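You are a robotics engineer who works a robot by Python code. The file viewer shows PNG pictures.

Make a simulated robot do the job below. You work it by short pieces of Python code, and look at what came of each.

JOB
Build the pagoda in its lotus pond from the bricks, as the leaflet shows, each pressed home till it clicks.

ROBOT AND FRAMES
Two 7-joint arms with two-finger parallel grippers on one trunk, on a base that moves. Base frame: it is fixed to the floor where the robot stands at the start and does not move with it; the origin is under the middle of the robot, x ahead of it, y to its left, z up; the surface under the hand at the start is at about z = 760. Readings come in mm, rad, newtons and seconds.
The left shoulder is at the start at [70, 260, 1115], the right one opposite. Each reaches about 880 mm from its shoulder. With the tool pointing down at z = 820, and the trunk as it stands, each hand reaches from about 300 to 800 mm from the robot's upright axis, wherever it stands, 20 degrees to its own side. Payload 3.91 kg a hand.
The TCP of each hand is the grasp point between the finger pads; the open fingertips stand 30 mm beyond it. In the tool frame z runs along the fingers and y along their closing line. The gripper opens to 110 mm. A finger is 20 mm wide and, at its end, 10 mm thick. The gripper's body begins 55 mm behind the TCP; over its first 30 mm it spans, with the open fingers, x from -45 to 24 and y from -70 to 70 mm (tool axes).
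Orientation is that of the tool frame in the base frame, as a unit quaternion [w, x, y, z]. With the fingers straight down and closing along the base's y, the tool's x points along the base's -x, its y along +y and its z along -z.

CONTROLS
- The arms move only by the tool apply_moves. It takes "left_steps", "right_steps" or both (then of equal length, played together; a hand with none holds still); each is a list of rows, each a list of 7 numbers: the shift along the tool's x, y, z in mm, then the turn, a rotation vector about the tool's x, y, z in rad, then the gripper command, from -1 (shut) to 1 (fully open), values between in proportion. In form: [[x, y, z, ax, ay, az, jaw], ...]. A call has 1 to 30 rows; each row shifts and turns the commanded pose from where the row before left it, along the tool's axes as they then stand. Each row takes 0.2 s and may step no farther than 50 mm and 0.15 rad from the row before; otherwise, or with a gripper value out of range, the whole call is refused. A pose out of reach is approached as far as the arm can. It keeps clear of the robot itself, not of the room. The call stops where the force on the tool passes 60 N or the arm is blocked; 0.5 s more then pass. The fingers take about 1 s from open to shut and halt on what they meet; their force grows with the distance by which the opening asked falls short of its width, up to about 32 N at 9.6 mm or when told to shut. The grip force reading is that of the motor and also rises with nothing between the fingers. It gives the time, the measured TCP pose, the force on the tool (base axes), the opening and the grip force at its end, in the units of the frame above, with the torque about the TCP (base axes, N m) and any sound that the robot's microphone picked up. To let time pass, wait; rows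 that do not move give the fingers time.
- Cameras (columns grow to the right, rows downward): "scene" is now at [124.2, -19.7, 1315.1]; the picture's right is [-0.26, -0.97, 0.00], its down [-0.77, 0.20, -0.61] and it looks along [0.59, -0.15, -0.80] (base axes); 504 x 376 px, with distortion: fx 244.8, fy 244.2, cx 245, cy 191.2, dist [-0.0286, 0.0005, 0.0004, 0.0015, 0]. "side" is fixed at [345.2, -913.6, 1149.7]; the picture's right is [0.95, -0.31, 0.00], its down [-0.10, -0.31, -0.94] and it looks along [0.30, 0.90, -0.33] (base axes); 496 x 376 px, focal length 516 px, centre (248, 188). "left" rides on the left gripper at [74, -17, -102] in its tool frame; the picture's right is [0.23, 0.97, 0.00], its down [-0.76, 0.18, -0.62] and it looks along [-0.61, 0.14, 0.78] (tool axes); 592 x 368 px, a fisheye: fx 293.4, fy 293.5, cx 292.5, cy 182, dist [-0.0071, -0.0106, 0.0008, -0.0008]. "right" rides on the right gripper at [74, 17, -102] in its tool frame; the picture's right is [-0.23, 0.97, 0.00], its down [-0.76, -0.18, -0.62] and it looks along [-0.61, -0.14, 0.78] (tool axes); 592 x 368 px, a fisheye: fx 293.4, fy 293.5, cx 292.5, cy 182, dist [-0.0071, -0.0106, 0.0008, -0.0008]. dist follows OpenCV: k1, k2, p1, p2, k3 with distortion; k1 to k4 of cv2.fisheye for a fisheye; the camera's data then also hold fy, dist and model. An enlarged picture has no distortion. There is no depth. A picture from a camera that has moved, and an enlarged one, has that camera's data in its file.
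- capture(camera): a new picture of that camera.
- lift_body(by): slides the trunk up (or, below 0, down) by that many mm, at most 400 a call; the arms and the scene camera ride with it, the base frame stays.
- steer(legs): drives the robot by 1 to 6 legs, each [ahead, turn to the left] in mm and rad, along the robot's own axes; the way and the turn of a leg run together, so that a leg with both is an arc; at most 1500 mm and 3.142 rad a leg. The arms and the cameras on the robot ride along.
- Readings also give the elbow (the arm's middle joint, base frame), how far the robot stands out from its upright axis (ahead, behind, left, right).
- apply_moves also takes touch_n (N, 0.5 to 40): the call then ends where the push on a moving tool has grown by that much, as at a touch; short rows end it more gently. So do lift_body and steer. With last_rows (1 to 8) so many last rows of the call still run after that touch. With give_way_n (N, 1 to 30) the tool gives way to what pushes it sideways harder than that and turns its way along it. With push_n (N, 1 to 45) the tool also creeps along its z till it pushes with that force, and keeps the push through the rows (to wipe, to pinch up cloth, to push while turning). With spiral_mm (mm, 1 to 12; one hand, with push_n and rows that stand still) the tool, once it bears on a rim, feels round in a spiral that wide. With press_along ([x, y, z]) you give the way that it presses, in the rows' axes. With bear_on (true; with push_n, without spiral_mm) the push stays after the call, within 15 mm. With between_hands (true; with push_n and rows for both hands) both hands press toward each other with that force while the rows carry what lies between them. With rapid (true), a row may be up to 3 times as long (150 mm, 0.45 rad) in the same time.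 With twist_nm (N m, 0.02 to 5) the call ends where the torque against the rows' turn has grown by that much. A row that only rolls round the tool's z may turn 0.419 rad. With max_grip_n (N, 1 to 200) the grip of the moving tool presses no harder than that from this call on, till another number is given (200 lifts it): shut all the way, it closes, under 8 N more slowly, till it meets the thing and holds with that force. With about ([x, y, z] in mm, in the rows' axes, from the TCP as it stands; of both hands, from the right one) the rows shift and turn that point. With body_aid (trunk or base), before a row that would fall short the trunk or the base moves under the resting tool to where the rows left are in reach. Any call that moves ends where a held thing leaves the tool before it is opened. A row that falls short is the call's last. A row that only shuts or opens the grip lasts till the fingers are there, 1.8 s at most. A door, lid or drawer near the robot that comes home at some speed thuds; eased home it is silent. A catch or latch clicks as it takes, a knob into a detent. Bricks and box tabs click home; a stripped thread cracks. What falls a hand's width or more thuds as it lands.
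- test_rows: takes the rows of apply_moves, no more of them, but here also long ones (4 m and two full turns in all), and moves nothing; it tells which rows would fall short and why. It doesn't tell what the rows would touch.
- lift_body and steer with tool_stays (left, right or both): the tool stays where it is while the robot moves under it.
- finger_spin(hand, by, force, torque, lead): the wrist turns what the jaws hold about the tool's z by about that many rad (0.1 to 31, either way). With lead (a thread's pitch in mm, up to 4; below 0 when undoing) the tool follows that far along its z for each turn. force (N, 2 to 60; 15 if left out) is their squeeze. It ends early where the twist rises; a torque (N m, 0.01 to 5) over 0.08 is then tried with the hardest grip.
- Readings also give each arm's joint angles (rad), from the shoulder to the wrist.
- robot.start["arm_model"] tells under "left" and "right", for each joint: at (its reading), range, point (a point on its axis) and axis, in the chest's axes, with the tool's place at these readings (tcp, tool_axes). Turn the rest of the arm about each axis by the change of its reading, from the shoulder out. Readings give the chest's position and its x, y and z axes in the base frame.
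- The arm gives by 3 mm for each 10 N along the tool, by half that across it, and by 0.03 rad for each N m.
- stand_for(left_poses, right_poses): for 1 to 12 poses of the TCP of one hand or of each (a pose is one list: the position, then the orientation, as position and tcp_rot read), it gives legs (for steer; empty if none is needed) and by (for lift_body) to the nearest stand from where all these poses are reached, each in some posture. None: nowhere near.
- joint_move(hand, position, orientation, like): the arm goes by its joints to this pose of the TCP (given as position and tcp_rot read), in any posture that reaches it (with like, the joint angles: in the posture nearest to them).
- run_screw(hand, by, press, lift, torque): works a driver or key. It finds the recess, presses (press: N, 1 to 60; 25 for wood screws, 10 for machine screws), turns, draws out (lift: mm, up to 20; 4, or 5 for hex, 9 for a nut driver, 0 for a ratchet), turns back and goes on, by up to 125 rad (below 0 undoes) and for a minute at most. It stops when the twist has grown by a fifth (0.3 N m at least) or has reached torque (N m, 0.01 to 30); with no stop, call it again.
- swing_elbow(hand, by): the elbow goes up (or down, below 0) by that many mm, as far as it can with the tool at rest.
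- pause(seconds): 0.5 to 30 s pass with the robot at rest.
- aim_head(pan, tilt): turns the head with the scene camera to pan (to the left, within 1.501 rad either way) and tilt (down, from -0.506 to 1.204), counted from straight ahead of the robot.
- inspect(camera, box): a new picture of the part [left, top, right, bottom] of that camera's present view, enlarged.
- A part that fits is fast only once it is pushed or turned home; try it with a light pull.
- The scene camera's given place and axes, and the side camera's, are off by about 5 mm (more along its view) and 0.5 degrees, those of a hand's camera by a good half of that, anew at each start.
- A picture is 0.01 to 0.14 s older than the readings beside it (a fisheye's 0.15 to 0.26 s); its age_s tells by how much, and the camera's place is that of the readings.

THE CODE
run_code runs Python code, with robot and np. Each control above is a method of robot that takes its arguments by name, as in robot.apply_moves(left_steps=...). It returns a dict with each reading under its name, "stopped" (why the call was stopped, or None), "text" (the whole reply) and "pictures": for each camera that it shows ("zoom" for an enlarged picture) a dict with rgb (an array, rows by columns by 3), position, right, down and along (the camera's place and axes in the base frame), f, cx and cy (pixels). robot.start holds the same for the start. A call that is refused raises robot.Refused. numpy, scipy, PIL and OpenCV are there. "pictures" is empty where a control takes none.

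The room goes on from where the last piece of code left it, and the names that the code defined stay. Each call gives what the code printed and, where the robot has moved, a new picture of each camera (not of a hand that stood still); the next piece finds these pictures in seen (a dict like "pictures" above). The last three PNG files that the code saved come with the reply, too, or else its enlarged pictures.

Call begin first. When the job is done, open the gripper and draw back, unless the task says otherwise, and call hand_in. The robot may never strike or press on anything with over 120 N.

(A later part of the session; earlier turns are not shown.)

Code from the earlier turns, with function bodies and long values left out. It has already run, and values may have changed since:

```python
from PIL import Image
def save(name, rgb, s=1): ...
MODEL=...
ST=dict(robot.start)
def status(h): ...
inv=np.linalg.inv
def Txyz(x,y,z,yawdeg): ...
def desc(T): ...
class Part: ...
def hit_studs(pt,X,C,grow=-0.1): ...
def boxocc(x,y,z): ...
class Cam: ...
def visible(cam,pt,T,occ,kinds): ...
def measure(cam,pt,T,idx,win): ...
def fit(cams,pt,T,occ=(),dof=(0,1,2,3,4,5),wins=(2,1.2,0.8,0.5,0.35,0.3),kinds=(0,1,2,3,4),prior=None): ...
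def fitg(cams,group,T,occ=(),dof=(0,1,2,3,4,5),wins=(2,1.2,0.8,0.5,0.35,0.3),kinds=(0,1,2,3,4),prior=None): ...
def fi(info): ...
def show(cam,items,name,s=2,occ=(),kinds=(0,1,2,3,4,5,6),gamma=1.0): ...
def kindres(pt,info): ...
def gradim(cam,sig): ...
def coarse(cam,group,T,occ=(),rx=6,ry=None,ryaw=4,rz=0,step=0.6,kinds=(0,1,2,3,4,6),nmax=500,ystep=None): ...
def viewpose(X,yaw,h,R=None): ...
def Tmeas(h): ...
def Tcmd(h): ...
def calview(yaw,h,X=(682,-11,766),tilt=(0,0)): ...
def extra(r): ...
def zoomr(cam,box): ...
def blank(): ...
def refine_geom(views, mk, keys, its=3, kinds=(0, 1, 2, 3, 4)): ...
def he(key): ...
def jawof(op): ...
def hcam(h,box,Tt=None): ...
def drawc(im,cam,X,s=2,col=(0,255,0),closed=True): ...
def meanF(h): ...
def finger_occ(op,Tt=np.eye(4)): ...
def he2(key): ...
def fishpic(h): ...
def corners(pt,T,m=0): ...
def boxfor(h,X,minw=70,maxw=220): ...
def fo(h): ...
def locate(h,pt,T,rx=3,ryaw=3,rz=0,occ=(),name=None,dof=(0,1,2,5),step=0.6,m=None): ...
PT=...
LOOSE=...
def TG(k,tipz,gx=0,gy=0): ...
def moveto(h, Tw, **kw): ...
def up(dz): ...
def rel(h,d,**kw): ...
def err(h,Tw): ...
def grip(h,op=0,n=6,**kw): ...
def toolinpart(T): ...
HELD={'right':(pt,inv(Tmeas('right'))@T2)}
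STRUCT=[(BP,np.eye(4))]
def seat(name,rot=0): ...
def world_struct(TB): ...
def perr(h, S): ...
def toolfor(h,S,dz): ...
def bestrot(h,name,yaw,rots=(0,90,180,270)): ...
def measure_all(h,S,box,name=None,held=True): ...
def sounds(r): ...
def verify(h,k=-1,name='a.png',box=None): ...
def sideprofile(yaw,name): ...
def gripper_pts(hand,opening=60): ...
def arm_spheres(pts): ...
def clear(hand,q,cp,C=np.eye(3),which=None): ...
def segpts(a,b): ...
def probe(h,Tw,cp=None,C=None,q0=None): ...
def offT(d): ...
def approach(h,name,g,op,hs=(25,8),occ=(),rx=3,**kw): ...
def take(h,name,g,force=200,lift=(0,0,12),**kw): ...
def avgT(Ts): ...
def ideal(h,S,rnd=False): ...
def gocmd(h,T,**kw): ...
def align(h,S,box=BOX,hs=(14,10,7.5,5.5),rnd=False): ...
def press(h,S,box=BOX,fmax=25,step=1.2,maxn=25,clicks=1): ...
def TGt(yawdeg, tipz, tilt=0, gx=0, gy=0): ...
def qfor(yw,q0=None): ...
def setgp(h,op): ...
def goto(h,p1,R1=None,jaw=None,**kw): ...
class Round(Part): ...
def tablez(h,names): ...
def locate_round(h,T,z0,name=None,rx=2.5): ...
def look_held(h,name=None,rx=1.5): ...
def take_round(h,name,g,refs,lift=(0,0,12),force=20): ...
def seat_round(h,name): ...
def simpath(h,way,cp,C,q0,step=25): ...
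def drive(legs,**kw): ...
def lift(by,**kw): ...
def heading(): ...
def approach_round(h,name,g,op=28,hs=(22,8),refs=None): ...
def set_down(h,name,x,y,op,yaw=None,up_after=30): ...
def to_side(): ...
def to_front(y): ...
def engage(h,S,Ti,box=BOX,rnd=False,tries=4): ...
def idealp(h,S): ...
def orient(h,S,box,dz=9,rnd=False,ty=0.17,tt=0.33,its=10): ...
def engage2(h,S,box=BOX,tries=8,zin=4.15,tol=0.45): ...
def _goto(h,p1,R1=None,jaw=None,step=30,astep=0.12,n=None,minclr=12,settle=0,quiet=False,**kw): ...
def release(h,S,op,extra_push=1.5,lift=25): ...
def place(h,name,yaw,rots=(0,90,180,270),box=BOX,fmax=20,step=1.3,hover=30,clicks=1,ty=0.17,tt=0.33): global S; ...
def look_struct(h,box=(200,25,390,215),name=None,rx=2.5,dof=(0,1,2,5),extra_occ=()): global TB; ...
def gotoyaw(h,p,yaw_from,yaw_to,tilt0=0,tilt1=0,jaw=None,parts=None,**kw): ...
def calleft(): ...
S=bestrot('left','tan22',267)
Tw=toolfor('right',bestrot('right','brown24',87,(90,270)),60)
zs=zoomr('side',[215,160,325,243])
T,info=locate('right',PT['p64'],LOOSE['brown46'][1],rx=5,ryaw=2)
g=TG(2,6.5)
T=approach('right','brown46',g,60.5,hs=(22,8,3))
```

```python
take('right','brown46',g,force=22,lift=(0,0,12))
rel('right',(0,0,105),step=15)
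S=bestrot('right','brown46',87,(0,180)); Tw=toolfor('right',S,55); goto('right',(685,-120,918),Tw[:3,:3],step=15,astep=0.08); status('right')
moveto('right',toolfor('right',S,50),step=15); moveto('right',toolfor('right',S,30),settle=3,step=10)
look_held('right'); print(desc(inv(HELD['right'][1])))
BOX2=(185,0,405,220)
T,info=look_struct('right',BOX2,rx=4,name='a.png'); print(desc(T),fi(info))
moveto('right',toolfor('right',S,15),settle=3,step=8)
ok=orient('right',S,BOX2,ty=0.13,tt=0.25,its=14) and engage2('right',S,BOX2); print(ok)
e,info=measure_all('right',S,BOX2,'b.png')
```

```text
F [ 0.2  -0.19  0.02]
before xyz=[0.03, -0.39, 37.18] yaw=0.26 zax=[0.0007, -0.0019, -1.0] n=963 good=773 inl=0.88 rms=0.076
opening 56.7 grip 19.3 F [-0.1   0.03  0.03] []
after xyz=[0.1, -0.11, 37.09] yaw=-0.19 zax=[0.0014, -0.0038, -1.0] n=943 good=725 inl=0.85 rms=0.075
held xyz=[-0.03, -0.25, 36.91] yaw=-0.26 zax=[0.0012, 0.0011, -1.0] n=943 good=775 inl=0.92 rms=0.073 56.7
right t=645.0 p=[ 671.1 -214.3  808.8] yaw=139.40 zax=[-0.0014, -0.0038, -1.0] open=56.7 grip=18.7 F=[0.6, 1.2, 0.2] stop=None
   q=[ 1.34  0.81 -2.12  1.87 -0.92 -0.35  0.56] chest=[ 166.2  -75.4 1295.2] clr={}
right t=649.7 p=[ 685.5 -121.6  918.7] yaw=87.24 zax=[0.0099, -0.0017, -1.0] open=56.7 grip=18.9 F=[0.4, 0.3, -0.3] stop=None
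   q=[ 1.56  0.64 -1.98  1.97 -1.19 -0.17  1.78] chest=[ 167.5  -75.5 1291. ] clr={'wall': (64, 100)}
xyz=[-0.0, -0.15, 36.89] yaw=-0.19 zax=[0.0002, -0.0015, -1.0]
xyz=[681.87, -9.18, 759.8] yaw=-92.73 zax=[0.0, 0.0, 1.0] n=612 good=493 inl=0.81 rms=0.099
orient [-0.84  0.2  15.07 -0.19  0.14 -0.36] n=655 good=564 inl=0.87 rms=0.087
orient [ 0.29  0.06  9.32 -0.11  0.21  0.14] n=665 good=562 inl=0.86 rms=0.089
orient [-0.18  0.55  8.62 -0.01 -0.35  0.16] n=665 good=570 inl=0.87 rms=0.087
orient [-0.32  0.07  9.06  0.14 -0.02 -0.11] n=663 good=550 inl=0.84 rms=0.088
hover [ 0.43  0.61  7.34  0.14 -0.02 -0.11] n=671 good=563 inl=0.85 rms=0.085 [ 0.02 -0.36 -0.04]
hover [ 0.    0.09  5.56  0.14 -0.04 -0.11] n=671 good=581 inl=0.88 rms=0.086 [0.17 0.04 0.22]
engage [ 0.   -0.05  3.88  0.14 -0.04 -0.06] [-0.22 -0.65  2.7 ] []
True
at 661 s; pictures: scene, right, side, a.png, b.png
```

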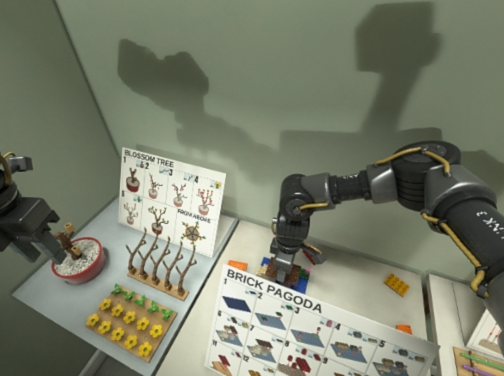

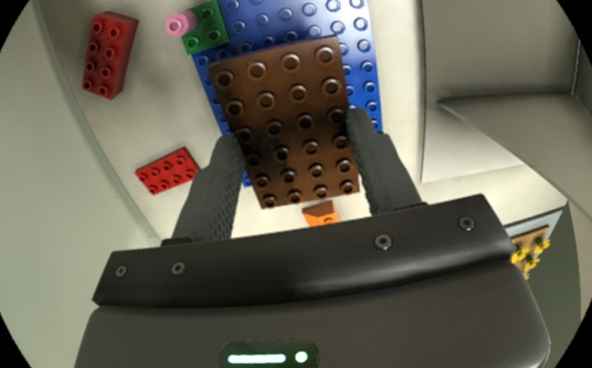

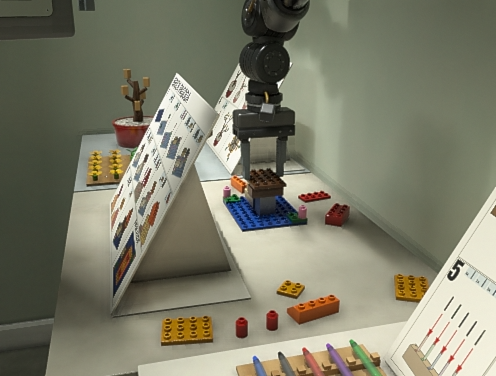

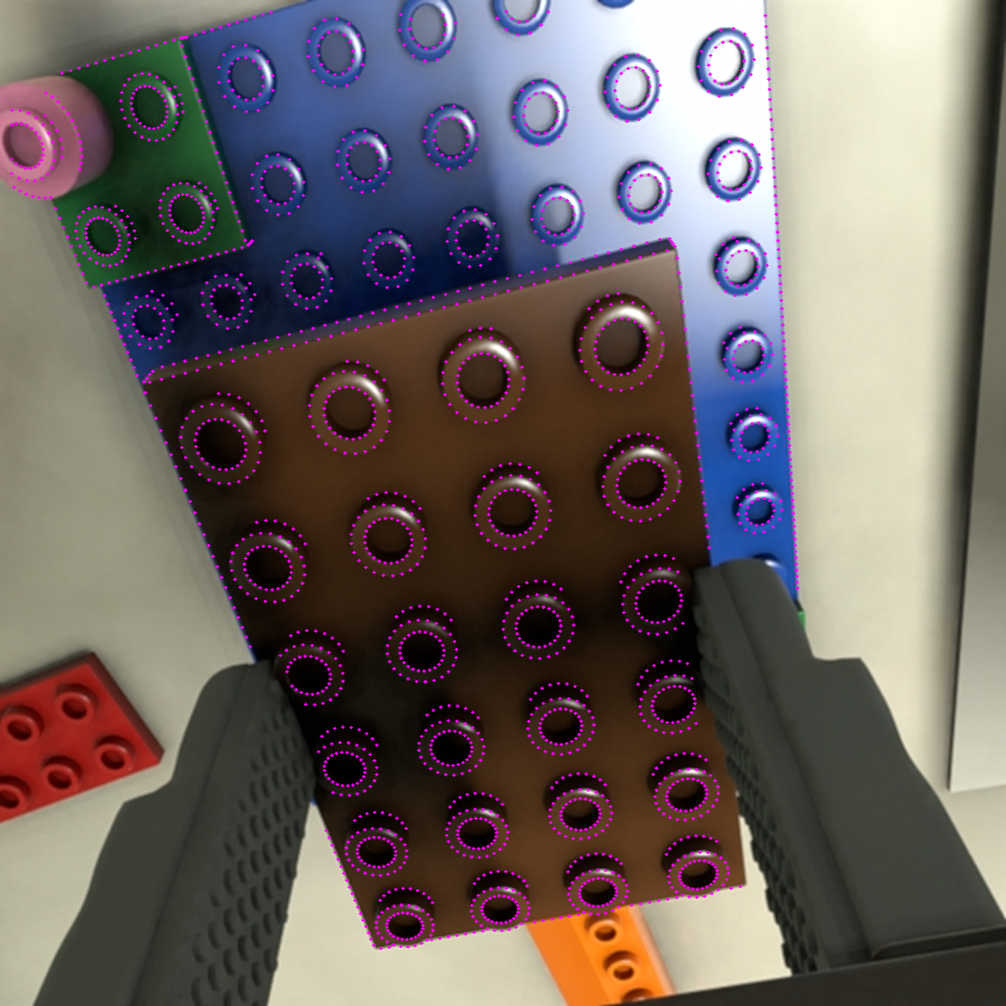

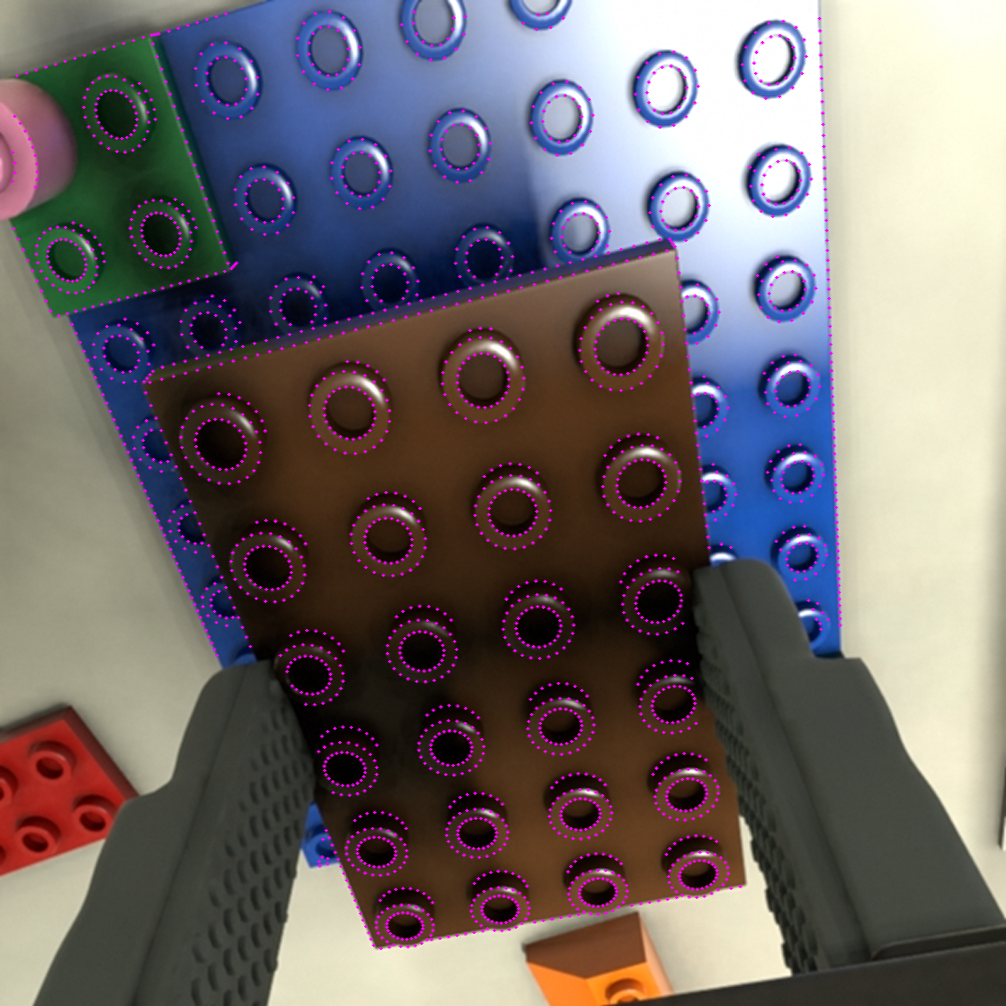

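```python
print(status('right'))
print([ (s if isinstance(s,str) else type(s)) for s in STRUCT])
print(list(LOOSE.keys()))
```

```text
right t=661.4 p=[681.6 -10.2 864. ] yaw=86.92 zax=[0.0014, -0.0015, -1.0] open=56.7 grip=19.2 F=[0.3, 0.2, 3.6] stop=None
   q=[ 1.44  0.33 -1.97  1.62 -1.14 -0.15  1.77] chest=[ 167.   -75.  1294.3] clr={'wall': (78, 100)}
None
[<class 'tuple'>, <class 'tuple'>, <class 'tuple'>, <class 'tuple'>, <class 'tuple'>, <class 'tuple'>, <class 'tuple'>, <class 'tuple'>, <class 'tuple'>, <class 'tuple'>, <class 'tuple'>]
['brown46', 'redA', 'redB', 'red24', 'yelB', 'yelF', 'slopeR', 'slopeL', 'redpl', 'yel22']
at 661 s; pictures: none, as the robot has not moved
```

```python
print(measure_all('right',S,BOX2)[0])
hd=press('right',S,BOX2,fmax=42,step=2)
print(hd)
e,info=measure_all('right',S,BOX2,'b.png'); print(e,info)
zoomr('side',[215,150,325,233])
```

```text
-0.03,  0.01, -0.03, -0.06, -0.01, -0.01,  0.02,
        0.05,  0.02,  0.04,  0.01, -0.01, -0.02, -0.03, -0.05, -0.06, -0.05,  0.04,  0.16,  0.18,  0.15, -0.05, -0.06, -0.04, -0.03, -0.02, -0.02,
       -0.02, -0.  , -0.18,  0.39, -0.03, -0.05,  0.02,  0.04,  0.01,  0.06,  0.03,  0.  , -0.05, -0.06, -0.  ,  0.02, -0.02, -0.02, -0.05, -0.05,
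       -0.02, -0.1 , -0.06, -0.05, -0.  , -0.03,  0.03,  0.01,  0.02,  0.02,  0.02, -0.01,  0.01,  0.02,  0.14,  0.11,  0.09,  0.14,  0.08,  0.02,
       -0.03, -0.06, -0.08, -0.04,  0.01,  0.02,  0.01,  0.03, -0.09, -0.09, -0.04,  0.02, -0.02, -0.02, -0.01,  0.06,  0.05, -0.01, -0.01, -0.02,
       -0.05, -0.01, -0.05,  0.04,  0.07,  0.14,  0.1 ,  0.04, -0.06, -0.  , -0.02, -0.01, -0.01,  0.04, -0.02,  0.01, -0.02, -0.12, -0.04, -0.01,
       -0.07, -0.13, -0.03, -0.02,  0.07, -0.04,  0.01,  0.01, -0.05,  0.02, -0.  , -0.  ,  0.  ,  0.03,  0.02,  0.03,  0.01,  0.01,  0.01, -0.02,
       -0.06]), 'K': array([0., 0., 0., 0., 0., 0., 0., 0., 0., 0., 0., 0., 0., 0., 0., 0., 0., 0., 0., 0., 0., 0., 0., 0., 0., 0., 0., 0., 0., 0., 0., 0., 0., 0., 0.,
       0., 0., 0., 0., 0., 0., 0., 0., 0., 0., 0., 0., 0., 0., 0., 0., 0., 0., 0., 0., 0., 0., 0., 0., 0., 0., 0., 0., 0., 0., 0., 0., 0., 0., 0.,
       0., 0., 0., 0., 0., 0., 0., 0., 0., 0., 0., 0., 0., 0., 0., 0., 0., 0., 0., 0., 0., 0., 0., 0., 0., 0., 0., 0., 0., 0., 0., 0., 0., 0., 0.,
       0., 0., 0., 0., 0., 0., 0., 0., 0., 0., 0., 0., 0., 3., 3., 3., 3., 3., 3., 3., 4., 4., 3., 3., 3., 3., 3., 3., 3., 3., 3., 3., 3., 3., 3.,
       3., 4., 4., 4., 4., 3., 3., 3., 3., 3., 3., 3., 3., 3., 3., 3., 3., 3., 3., 4., 4., 4., 4., 4., 3., 3., 3., 3., 3., 3., 3., 3., 3., 4., 4.,
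       3., 3., 3., 3., 3., 3., 3., 3., 3., 4., 3., 3., 3., 3., 3., 3., 3., 3., 3., 3., 3., 3., 3., 3., 4., 4., 4., 4., 3., 3., 3., 3., 3., 3., 3.,
       3., 3., 4., 4., 3., 3., 3., 3., 3., 3., 3., 3., 3., 4., 3., 3., 3., 3., 3., 3., 3., 3., 3., 3., 3., 3., 3., 3., 4., 4., 4., 3., 3., 3., 3.,
       3., 3., 3., 3., 3., 4., 3., 3., 3., 3., 3., 3., 3., 3., 3., 3., 3., 3., 3., 3., 3., 3., 3., 3., 3., 3., 3., 3., 3., 4., 4., 3., 3., 3., 3.,
       3., 3., 3., 3., 3., 3., 3., 3., 3., 3., 3., 3., 3., 3., 3., 3., 3., 3., 3., 3., 3., 3., 3., 3., 3., 3., 3., 3., 3., 3., 3., 3., 3., 3., 3.,
       3., 3., 3., 3., 3., 3., 3., 3., 3., 3., 3., 3., 3., 3., 3., 3., 3., 3., 3., 4., 4., 4., 3., 3., 3., 3., 3., 3., 3., 3., 3., 3., 3., 4., 4.,
       4., 4., 3., 3., 3., 3., 3., 3., 3., 3., 3., 3., 3., 3., 3., 3., 4., 4., 4., 4., 3., 3., 3., 3., 3., 3., 3., 3., 3., 3., 3., 3., 3., 3., 3.,
       3., 3., 3., 3., 3., 3., 3., 3., 3., 3., 3., 3., 3., 3., 3., 3., 3., 3., 3., 3., 3., 3., 3., 3., 3., 3., 3., 3., 3., 3., 3., 3., 3., 3., 3.,
       3., 3., 3., 3., 3., 3., 3., 3., 3., 3., 3., 3., 3., 3., 3., 3., 3., 3., 3., 3., 3., 3., 3., 3., 3., 3., 3., 3., 3., 3., 3., 3., 3., 3., 3.,
       3., 3., 3., 3., 3., 3., 3., 3., 3., 3., 3., 3., 3., 3., 3., 3., 3., 3., 3., 3., 3., 3., 3., 3., 3., 3., 3., 3., 3., 3., 3., 3., 3., 3., 3.,
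       3., 3., 3., 0., 0., 0., 0., 0., 0., 0., 0., 0., 0., 0., 0., 0., 0., 0., 0., 0., 0., 0., 0., 0., 0., 0., 0., 0., 0., 0., 0., 0., 0., 0., 0.,
       0., 0., 0., 0., 0., 0., 0., 0., 2., 2., 2., 2., 0., 0., 0., 0., 0., 0., 0., 0., 0., 0., 0., 0., 0., 2., 2., 2., 2., 0., 0., 0., 0., 0., 0.,
       0., 0., 3., 3., 3., 3., 3., 3., 3., 3., 3., 3., 3., 3., 3., 3., 3., 3., 3., 3., 3., 3., 3., 3., 3., 3., 4., 4., 4., 4., 4., 4., 4., 3., 3.,
       3., 3., 3., 3., 3., 3., 3., 3., 3., 3., 3., 3., 3., 3., 3., 3., 3., 3., 3., 3., 3., 3., 4., 4., 4., 4., 4., 3., 3., 3., 3., 3., 3., 3., 3.,
       3., 3., 3., 3., 3., 3., 3., 3., 3., 3., 3., 3., 3., 3., 3., 3., 4., 4., 4., 4., 4., 2., 2., 2., 2., 2., 2., 2., 2., 2., 2.]), 'W': array([1.  , 1.  , 1.  , 1.  , 1.  , 1.  , 1.  , 1.  , 1.  , 1.  , 1.  , 1.  , 1.  , 1.  , 1.  , 1.  , 1.  , 1.  , 1.  , 1.  , 1.  , 1.  , 1.  ,
       1.  , 1.  , 1.  , 1.  , 1.  , 1.  , 1.  , 1.  , 1.  , 1.  , 1.  , 1.  , 1.  , 1.  , 1.  , 1.  , 1.  , 1.  , 1.  , 1.  , 1.  , 1.  , 1.  ,
       1.  , 1.  , 1.  , 1.  , 1.  , 1.  , 1.  , 1.  , 1.  , 1.  , 1.  , 1.  , 1.  , 1.  , 1.  , 1.  , 1.  , 1.  , 1.  , 1.  , 1.  , 1.  , 1.  ,
       1.  , 1.  , 1.  , 1.  , 1.  , 1.  , 1.  , 1.  , 1.  , 1.  , 1.  , 1.  , 1.  , 1.  , 1.  , 1.  , 1.  , 1.  , 1.  , 1.  , 1.  , 1.  , 1.  ,
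       1.  , 1.  , 1.  , 1.  , 1.  , 1.  , 1.  , 1.  , 1.  , 1.  , 1.  , 1.  , 1.  , 1.  , 1.  , 1.  , 1.  , 1.  , 1.  , 1.  , 1.  , 1.  , 1.  ,
       1.  , 1.  , 1.  , 1.  , 1.  , 1.  , 1.  , 1.  , 1.  , 1.  , 1.  , 1.  , 1.  , 1.  , 1.  , 1.  , 1.  , 1.  , 1.  , 1.  , 1.  , 1.  , 1.  ,
       1.  , 1.  , 1.  , 1.  , 1.  , 1.  , 1.  , 1.  , 1.  , 1.  , 1.  , 1.  , 1.  , 1.  , 1.  , 1.  , 1.  , 1.  , 1.  , 1.  , 1.  , 1.  , 1.  ,
       1.  , 1.  , 1.  , 1.  , 1.  , 1.  , 1.  , 1.  , 1.  , 1.  , 1.  , 1.  , 1.  , 1.  , 1.  , 1.  , 1.  , 1.  , 1.  , 1.  , 1.  , 1.  , 0.93,
       1.  , 1.  , 1.  , 1.  , 1.  , 1.  , 1.  , 1.  , 1.  , 1.  , 1.  , 1.  , 1.  , 1.  , 1.  , 1.  , 1.  , 1.  , 1.  , 1.  , 1.  , 1.  , 1.  ,
       1.  , 1.  , 1.  , 1.  , 1.  , 1.  , 1.  , 1.  , 1.  , 1.  , 1.  , 1.  , 1.  , 1.  , 1.  , 1.  , 1.  , 1.  , 1.  , 1.  , 1.  , 1.  , 1.  ,
       1.  , 1.  , 1.  , 1.  , 1.  , 1.  , 1.  , 1.  , 1.  , 1.  , 1.  , 1.  , 1.  , 1.  , 1.  , 1.  , 1.  , 1.  , 1.  , 1.  , 1.  , 1.  , 1.  ,
       1.  , 1.  , 1.  , 1.  , 1.  , 1.  , 1.  , 1.  , 1.  , 1.  , 1.  , 1.  , 1.  , 1.  , 1.  , 1.  , 1.  , 1.  , 1.  , 1.  , 1.  , 1.  , 1.  ,
       1.  , 1.  , 1.  , 1.  , 1.  , 1.  , 1.  , 1.  , 1.  , 1.  , 1.  , 1.  , 1.  , 1.  , 1.  , 1.  , 1.  , 0.74, 1.  , 1.  , 1.  , 1.  , 1.  ,
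       1.  , 1.  , 1.  , 1.  , 1.  , 1.  , 1.  , 1.  , 1.  , 1.  , 1.  , 1.  , 1.  , 1.  , 1.  , 1.  , 1.  , 1.  , 1.  , 1.  , 1.  , 0.  , 1.  ,
       1.  , 1.  , 1.  , 1.  , 1.  , 1.  , 1.  , 0.77, 0.71, 0.  , 1.  , 1.  , 0.48, 1.  , 1.  , 1.  , 1.  , 1.  , 1.  , 1.  , 1.  , 0.62, 0.64,
       0.71, 1.  , 1.  , 0.02, 0.  , 0.17, 0.63, 1.  , 1.  , 1.  , 1.  , 1.  , 1.  , 1.  , 1.  , 1.  , 1.  , 1.  , 0.  , 1.  , 1.  , 0.87, 1.  ,
       1.  , 1.  , 1.  , 1.  , 1.  , 1.  , 1.  , 1.  , 1.  , 1.  , 1.  , 1.  , 1.  , 1.  , 1.  , 1.  , 1.  , 1.  , 1.  , 1.  , 1.  , 1.  , 1.  ,
       1.  , 1.  , 1.  , 1.  , 1.  , 1.  , 1.  , 1.  , 1.  , 1.  , 1.  , 1.  , 1.  , 1.  , 1.  , 1.  , 1.  , 1.  , 1.  , 1.  , 1.  , 1.  , 1.  ,
       1.  , 1.  , 1.  , 1.  , 1.  , 1.  , 1.  , 1.  , 1.  , 1.  , 1.  , 1.  , 1.  , 1.  , 1.  , 1.  , 1.  , 1.  , 1.  , 1.  , 1.  , 1.  , 1.  ,
       1.  , 1.  , 1.  , 1.  , 1.  , 1.  , 1.  , 1.  , 1.  , 1.  , 1.  , 1.  , 1.  , 0.  , 1.  , 1.  , 1.  , 1.  , 1.  , 1.  , 1.  , 1.  , 1.  ,
       1.  , 1.  , 1.  , 1.  , 1.  , 1.  , 1.  , 1.  , 1.  , 1.  , 1.  , 1.  , 1.  , 1.  , 1.  , 1.  , 1.  , 1.  , 1.  , 1.  , 1.  , 1.  , 1.  ,
       1.  , 1.  , 1.  , 1.  , 1.  , 1.  , 0.  , 0.  , 1.  , 1.  , 1.  , 1.  , 1.  , 1.  , 1.  , 1.  , 1.  , 1.  , 1.  , 1.  , 1.  , 1.  , 1.  ,
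       1.  , 1.  , 1.  , 1.  , 1.  , 1.  , 1.  , 1.  , 1.  , 1.  , 1.  , 1.  , 1.  , 1.  , 1.  , 1.  , 1.  , 1.  , 1.  , 1.  , 1.  , 1.  , 1.  ,
       1.  , 1.  , 1.  , 1.  , 0.84, 0.77, 0.49, 1.  , 1.  , 1.  , 1.  , 1.  , 1.  , 1.  , 1.  , 1.  , 1.  , 1.  , 1.  , 1.  , 1.  , 1.  , 1.  ,
       1.  , 1.  , 1.  , 1.  , 1.  , 1.  , 1.  , 1.  , 1.  , 1.  , 1.  , 0.  , 1.  , 1.  , 1.  , 1.  , 1.  , 1.  , 1.  , 1.  , 1.  , 1.  , 1.  ,
       1.  , 1.  , 1.  , 1.  , 1.  , 1.  , 1.  , 1.  , 1.  , 1.  , 1.  , 1.  , 1.  , 1.  , 1.  , 1.  , 1.  , 1.  , 1.  , 1.  , 1.  , 1.  , 1.  ,
       1.  , 1.  , 1.  , 1.  , 1.  , 1.  , 1.  , 1.  , 1.  , 1.  , 1.  , 1.  , 1.  , 1.  , 1.  , 1.  , 1.  , 1.  , 1.  , 0.98, 0.98, 0.9 , 0.95,
       0.78, 1.  , 1.  , 1.  , 1.  , 1.  , 1.  , 1.  , 1.  , 1.  , 1.  , 1.  , 1.  , 1.  , 1.  , 1.  , 1.  , 1.  , 1.  , 1.  , 1.  , 1.  , 1.  ,
       1.  , 1.  , 1.  , 1.  , 0.92, 0.93, 0.96, 1.  , 1.  , 1.  , 1.  , 1.  , 1.  , 1.  , 1.  , 1.  , 1.  ], dtype=float32), 'sd': array([0.01, 0.01, 0.03, 0.  ]), 'cam': <Cam object at 0x7fdfd4892650>}
at 669 s; pictures: scene, right, side, b.png
```

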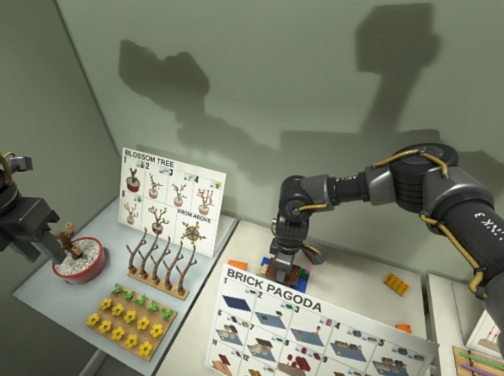

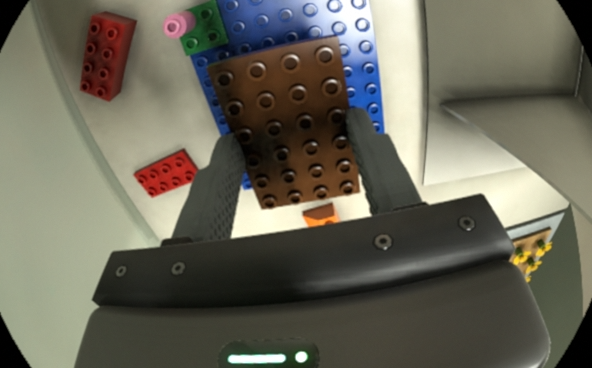

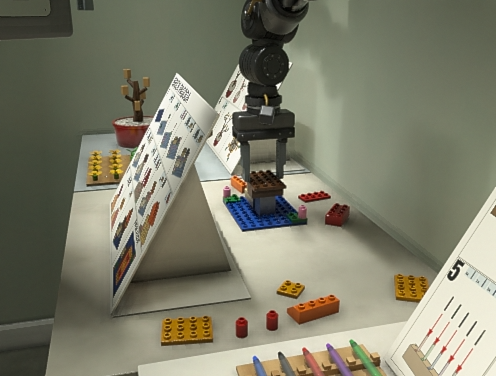

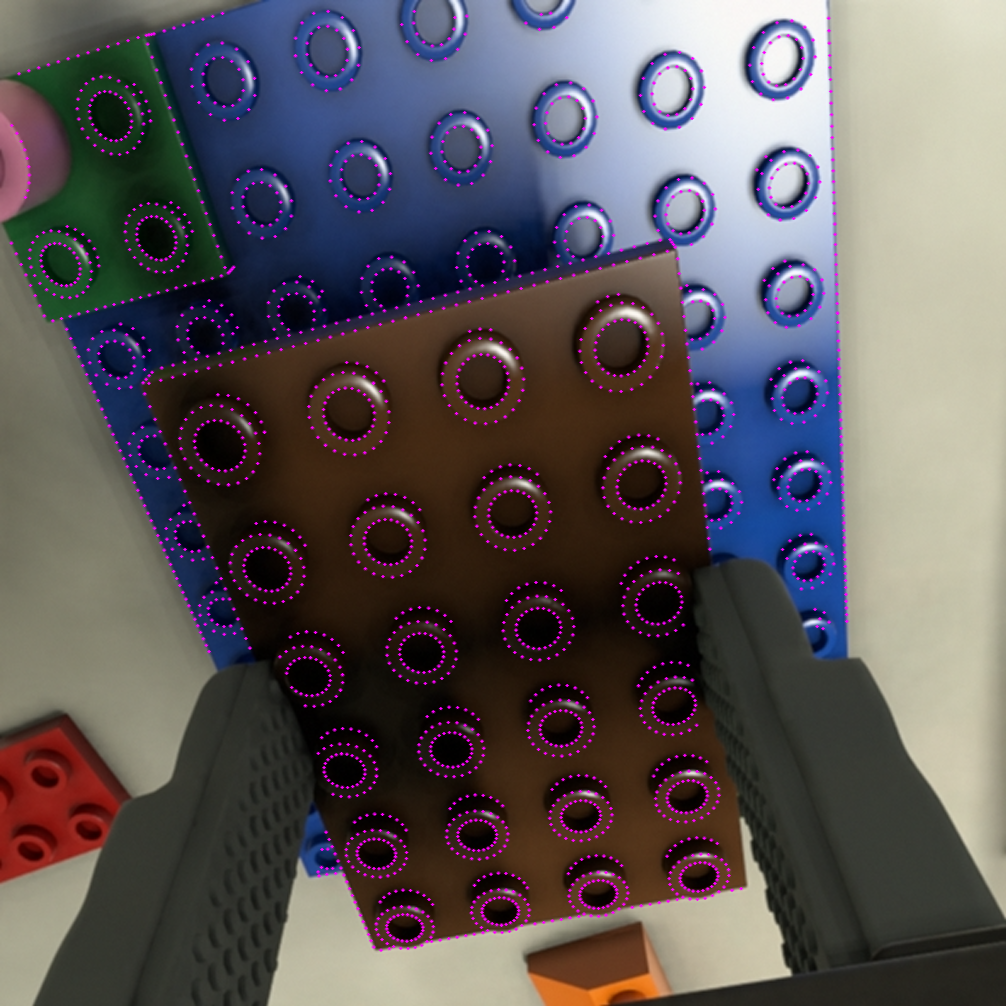

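```python
print(hd, e, meanF('right'), ST['right_ft_torque'])
status('right')
z=zoomr('side',[215,150,325,233])
```

```text
['heard: click'] [-0.05  0.08  0.25  0.19 -0.01 -0.03] [-1.09 -3.61 26.54] [-0.12, 0.0, 0.02]
right t=669.1 p=[681.9  -8.9 860.4] yaw=87.08 zax=[0.0042, -0.0015, -1.0] open=56.7 grip=19.3 F=[-1.2, -2.6, 26.3] stop=None
   q=[ 1.43  0.32 -1.97  1.6  -1.13 -0.15  1.76] chest=[ 164.1  -76.2 1294. ] clr={}
at 669 s; pictures: 1124_zoom.png
```

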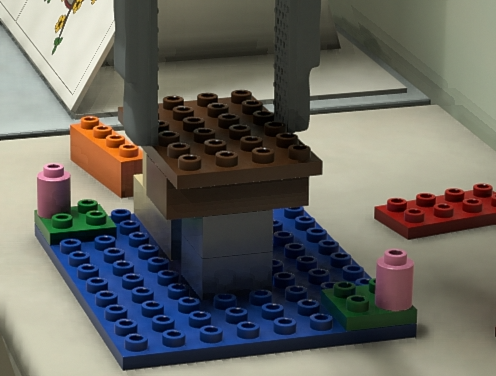

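```python
release('right',S,66,extra_push=3.5,lift=30); verify('right'); del LOOSE['brown46']
z=zoomr('side',[215,150,325,233]); save('b.png',z['rgb'],1.5)
```

```text
extra [ 0.71 -4.08 32.53] []
unload [-1.38 -1.56  8.25] []
unload [-0.28 -0.59  2.41] []
opening 65.9 grip 0.1 F [-0.01  0.01  0.77] []
verify: struct xyz=[681.4, -9.31, 760.17] yaw=-92.75 zax=[0.0, 0.0, 1.0] n=896 good=733 inl=0.83 rms=0.090 | part off [-0.07 -0.07  0.14] [0.   0.   0.01] n=993 good=867 inl=0.90 rms=0.078
at 677 s; pictures: scene, right, side, a.png, b.png
```

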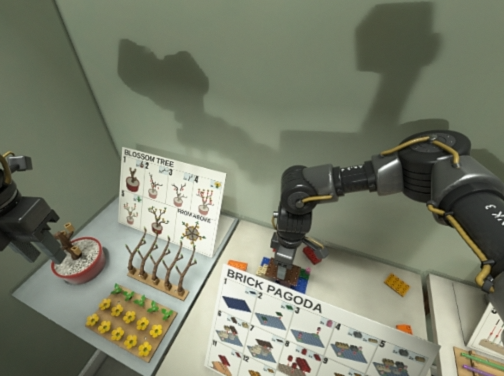

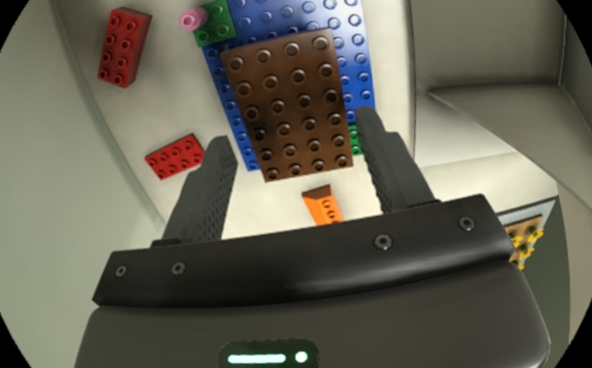

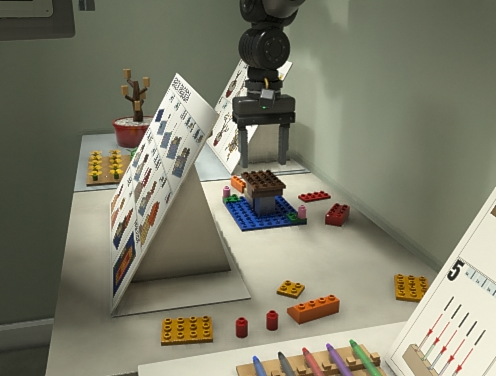

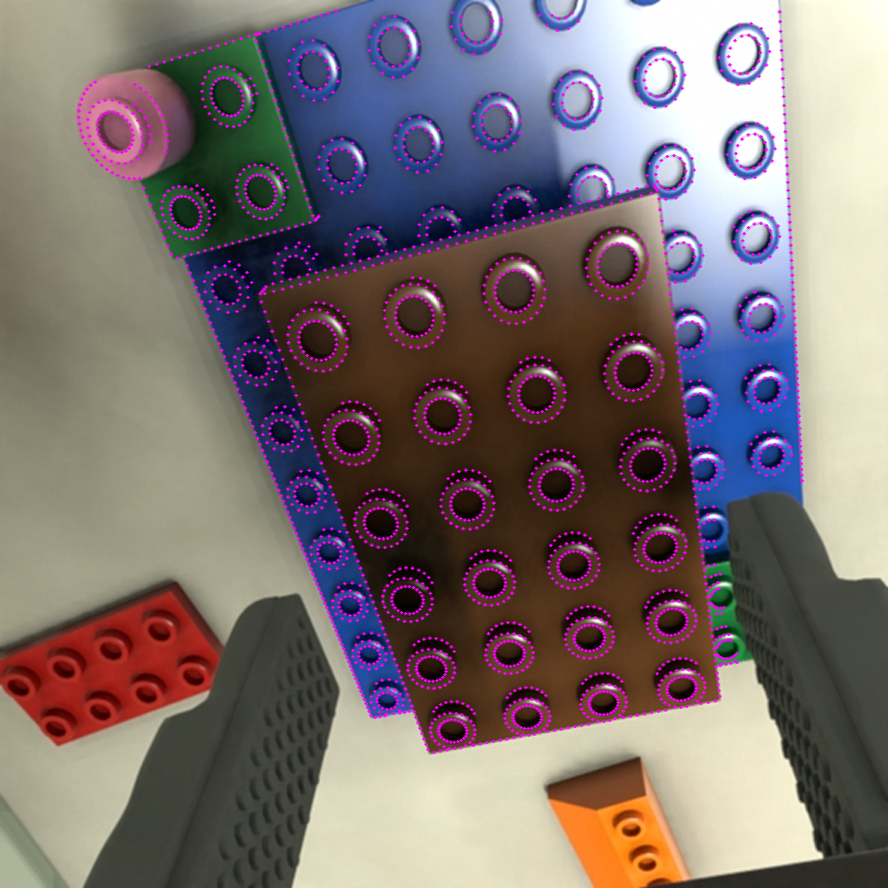

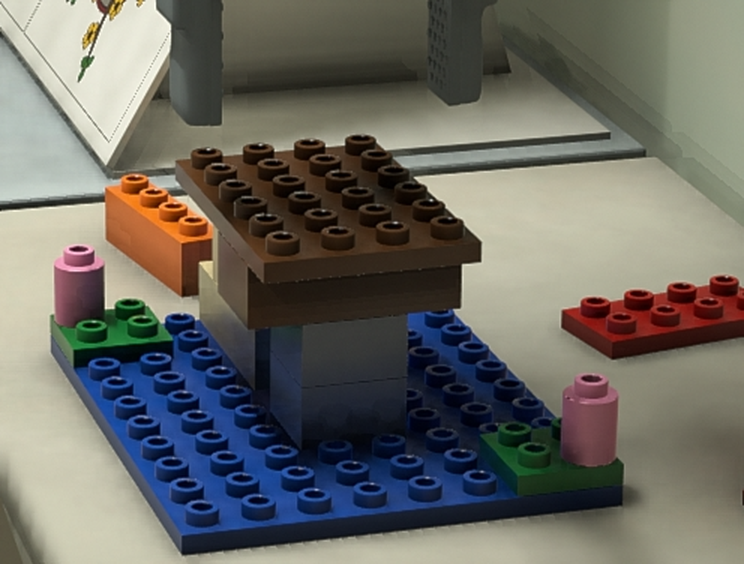

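```python
import os
print(os.getcwd()); print([f for f in sorted(os.listdir('.')) if not f[0].isdigit()])
print([f for f in sorted(os.listdir('.')) if f[0].isdigit()][:80])
for m in MODEL: print(m)
for k,v in LOOSE.items(): print(k,v[0],desc(v[1]))
```

```text
/workdir/runs/start0
['.link', '.mark', '.new', '.shown', 'a.png', 'b.png', 'c.png', 'none.png', 'now.json', 'o_right.png', 'o_scene.png', 'o_side.png', 'pics', 'printed.txt', 'y0.png', 'y1.png', 'y2.png', 'z0.png', 'z1.png', 'z2.png']
[]
('green1', 0, 0, 2, 2, 0, 1)
('green2', 8, 6, 2, 2, 0, 1)
('pink1', 0, 0, 1, 1, 1, 3)
('pink2', 9, 7, 1, 1, 1, 3)
('tan24', 0, 3, 4, 2, 0, 3)
('grey1', 5, 3, 2, 2, 0, 3)
('tan23', 1, 3, 3, 2, 3, 3)
('grey2', 5, 3, 2, 2, 3, 3)
('tan22', 2, 3, 2, 2, 6, 3)
('brown24', 5, 2, 2, 4, 6, 3)
('brown46', 2, 2, 6, 4, 9, 1)
('red1', 4, 2, 1, 1, 10, 3)
('red2', 4, 5, 1, 1, 10, 3)
('red24', 6, 2, 2, 4, 10, 3)
('yel1', 4, 1, 4, 3, 13, 1)
('yel2', 4, 4, 4, 3, 13, 1)
('slope1', 4, 2, 2, 4, 14, 3)
('slope2', 6, 2, 2, 4, 14, 3)
('redpl', 5, 2, 2, 4, 17, 1)
('yel22', 5, 3, 2, 2, 18, 1)
redA round xyz=[517.25, -383.81, 760.0] yaw=-0.16 zax=[0.0, 0.0, 1.0]
redB round xyz=[559.58, -381.07, 760.0] yaw=0.00 zax=[0.0, 0.0, 1.0]
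red24 b42 xyz=[804.42, -89.38, 759.85] yaw=-42.69 zax=[0.0, 0.0, 1.0]
yelB p43 xyz=[785.31, -359.81, 760.92] yaw=58.57 zax=[0.0, 0.0, 1.0]
yelF p43 xyz=[452.6, -358.5, 760.16] yaw=-11.67 zax=[0.0, 0.0, 1.0]
slopeR slope xyz=[623.22, -366.64, 760.28] yaw=-81.43 zax=[0.0, 0.0, 1.0]
slopeL slope xyz=[688.57, 142.08, 759.97] yaw=-173.37 zax=[0.0, 0.0, 1.0]
redpl p42 xyz=[816.32, 32.96, 759.88] yaw=6.87 zax=[0.0, 0.0, 1.0]
yel22 p22 xyz=[615.0, -303.0, 760.0] yaw=45.00 zax=[0.0, 0.0, 1.0]
at 677 s; pictures: none, as the robot has not moved
```

```python
fs=sorted(os.listdir('pics'))
print(len(fs), fs[:70])
for f in ['z0.png','z1.png','z2.png','y0.png','y1.png','y2.png','c.png']:
    print(f, Image.open(f).size)
```

```text
1672 ['000_left.json', '000_left.png', '000_right.json', '000_right.png', '000_scene.json', '000_scene.png', '000_side.json', '000_side.png', '001_left.json', '001_left.png', '001_right.json', '001_right.png', '001_scene.json', '001_scene.png', '001_side.json', '001_side.png', '002_zoom.json', '002_zoom.png', '003_zoom.json', '003_zoom.png', '004_zoom.json', '004_zoom.png', '005_zoom.json', '005_zoom.png', '006_zoom.json', '006_zoom.png', '007_zoom.json', '007_zoom.png', '008_zoom.json', '008_zoom.png', '009_zoom.json', '009_zoom.png', '010_zoom.json', '010_zoom.png', '011_zoom.json', '011_zoom.png', '012_zoom.json', '012_zoom.png', '013_zoom.json', '013_zoom.png', '015_scene.json', '015_scene.png', '017_scene.json', '017_scene.png', '019_scene.json', '019_scene.png', '020_left.json', '020_left.png', '020_right.json', '020_right.png', '020_scene.json', '020_scene.png', '020_side.json', '020_side.png', '021_zoom.json', '021_zoom.png', '022_zoom.json', '022_zoom.png', '023_zoom.json', '023_zoom.png', '024_zoom.json', '024_zoom.png', '025_zoom.json', '025_zoom.png',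 '026_zoom.json', '026_zoom.png', '027_zoom.json', '027_zoom.png', '029_scene.json', '029_scene.png']
z0.png (1008, 752)
z1.png (1008, 752)
z2.png (1008, 752)
y0.png (1008, 752)
y1.png (1008, 752)
y2.png (1008, 752)
c.png (992, 752)
at 677 s; pictures: none, as the robot has not moved
```

```python
zs=[f for f in fs if f.endswith('_zoom.png') and len(f.split('_')[0])==3 and int(f.split('_')[0])<60]
print(zs)
from PIL import ImageDraw
W=Image.new('RGB',(6*330,((len(zs)+5)//6)*250))
for i,f in enumerate(zs):
    im=Image.open('pics/'+f).convert('RGB'); im.thumbnail((330,250)); d=ImageDraw.Draw(im); d.text((3,3),f,fill=(255,0,0)); W.paste(im,((i%6)*330,(i//6)*250))
W.save('c.png')
```

```text
['002_zoom.png', '003_zoom.png', '004_zoom.png', '005_zoom.png', '006_zoom.png', '007_zoom.png', '008_zoom.png', '009_zoom.png', '010_zoom.png', '011_zoom.png', '012_zoom.png', '013_zoom.png', '021_zoom.png', '022_zoom.png', '023_zoom.png', '024_zoom.png', '025_zoom.png', '026_zoom.png', '027_zoom.png', '030_zoom.png', '031_zoom.png', '036_zoom.png', '048_zoom.png', '049_zoom.png', '050_zoom.png', '053_zoom.png', '056_zoom.png', '058_zoom.png']
at 677 s; pictures: c.png
```

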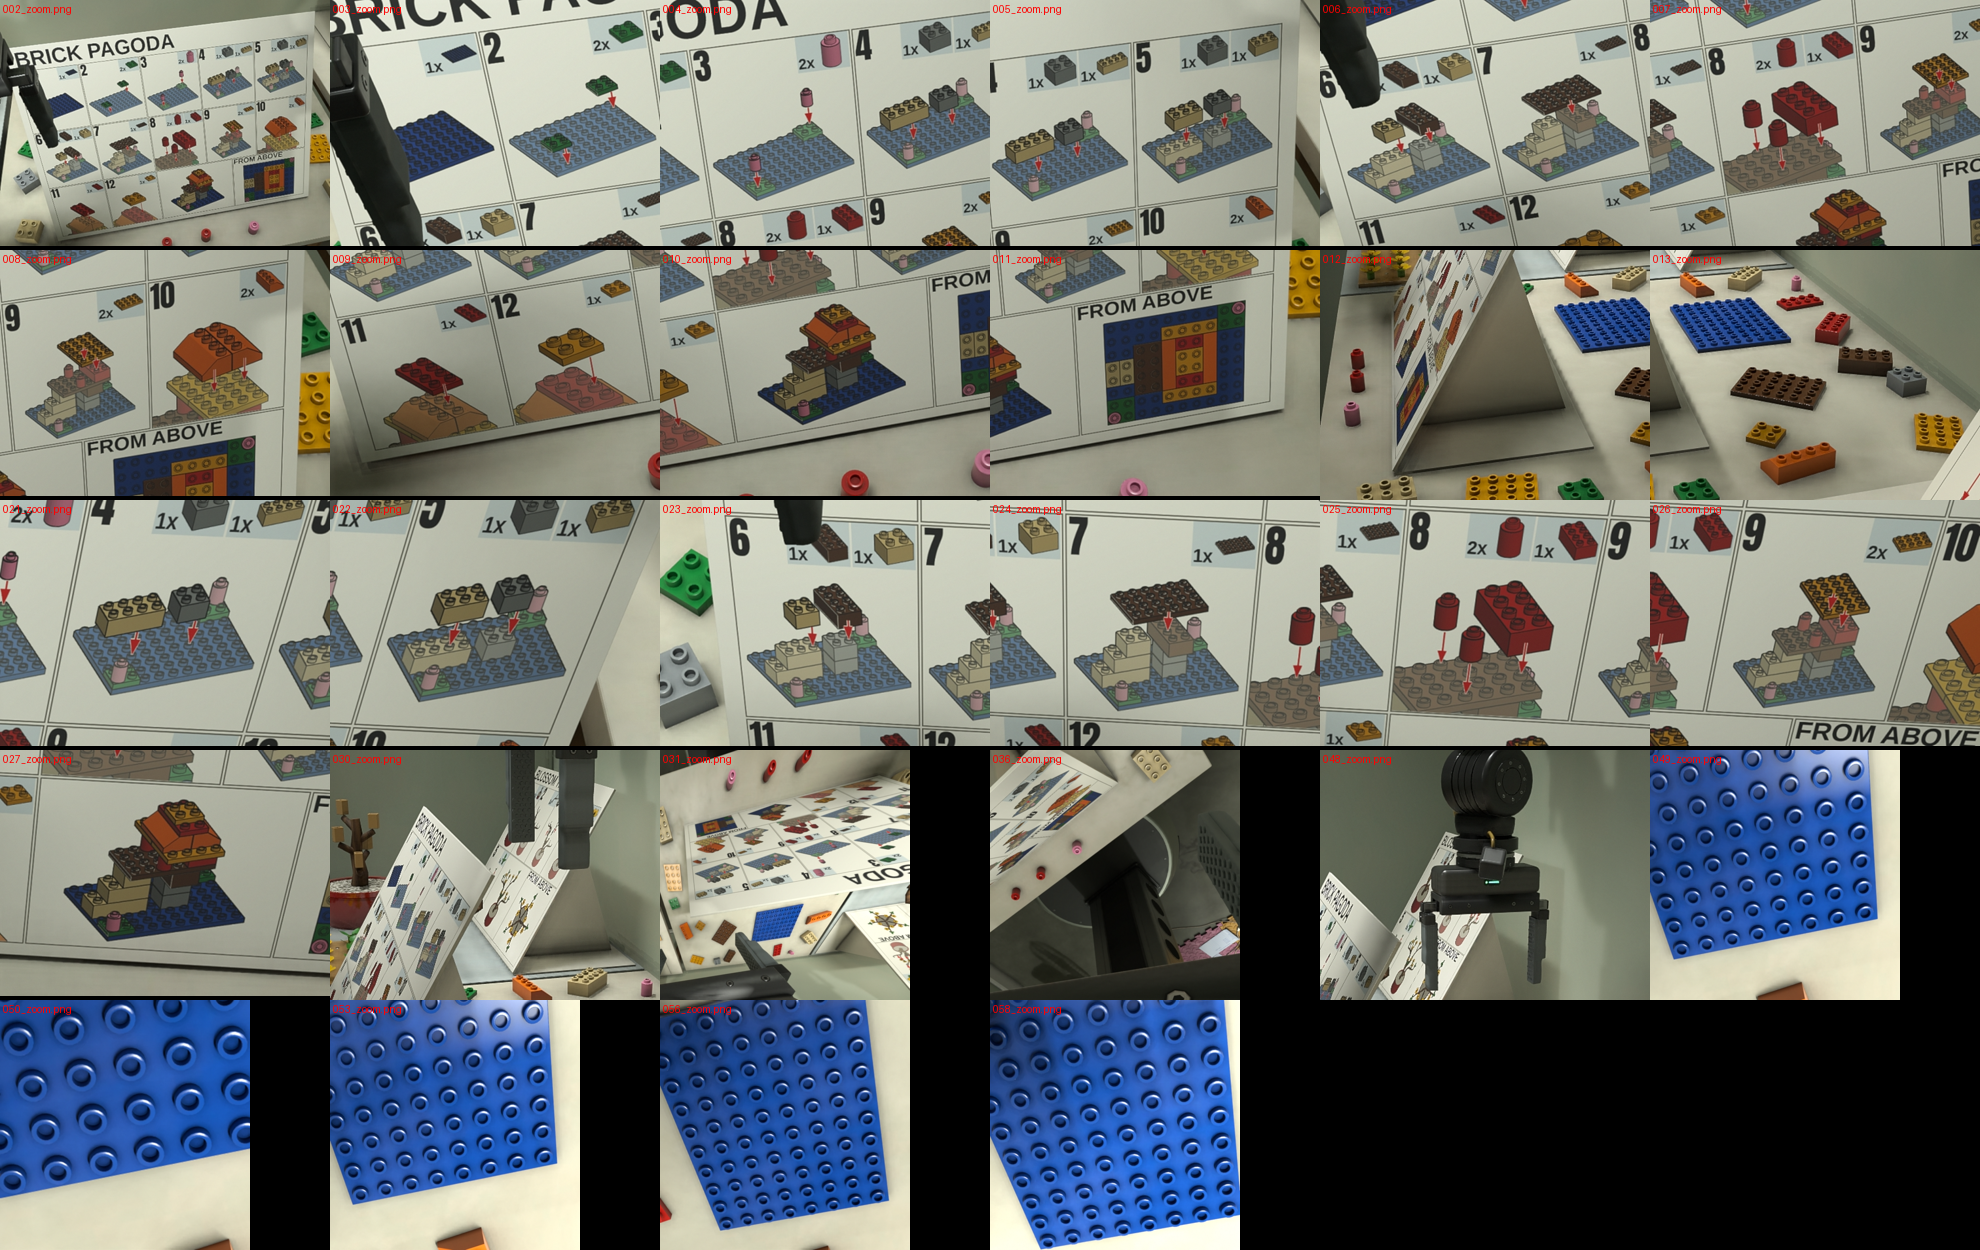

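View /workdir/runs/start0/pics/025_zoom.png

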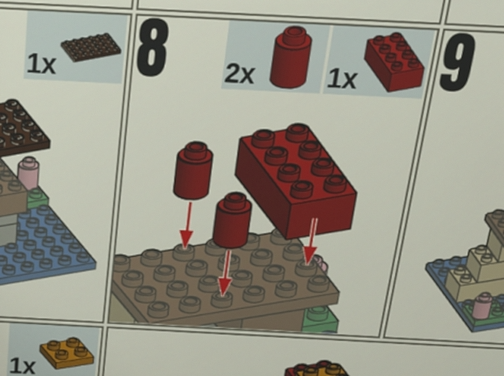

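View /workdir/runs/start0/pics/026_zoom.png

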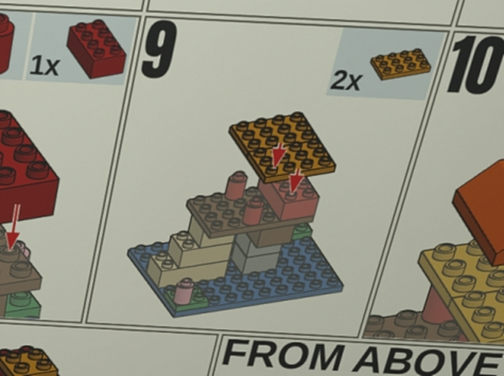

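View /workdir/runs/start0/pics/027_zoom.png

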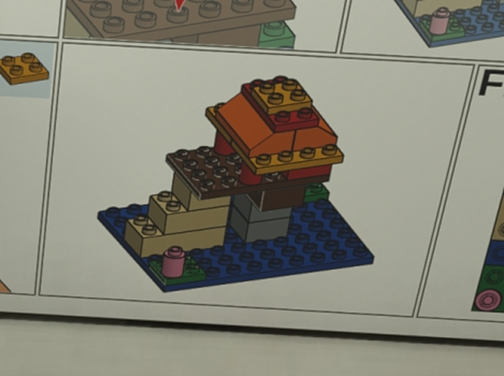

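```python
h='right'
goto(h,(682,-10,925),87,jaw=jawof(30))
goto(h,(660,-300,900),87)
goto(h,(600,-390,870),87)
g=TGt(87,6.5)
LOOSE['redB']=('round',Txyz(*LOOSE['redB'][1][:3,3],0))
LOOSE['redA']=('round',Txyz(*LOOSE['redA'][1][:3,3],0))
moveto(h,offT(45)@LOOSE['redB'][1]@g,settle=3)
status(h)
```

```text
right t=682.6 p=[ 558.6 -380.4  842.3] yaw=87.41 zax=[-0.0028, 0.0001, -1.0] open=30.6 grip=0.1 F=[0.0, 1.2, -0.4] stop=None
   q=[ 1.24  1.37 -2.15  2.25 -0.83 -0.57  1.15] chest=[ 166.2  -75.2 1295.9] clr={'leaf': (35, 58)}
at 683 s; pictures: scene, right, side
```

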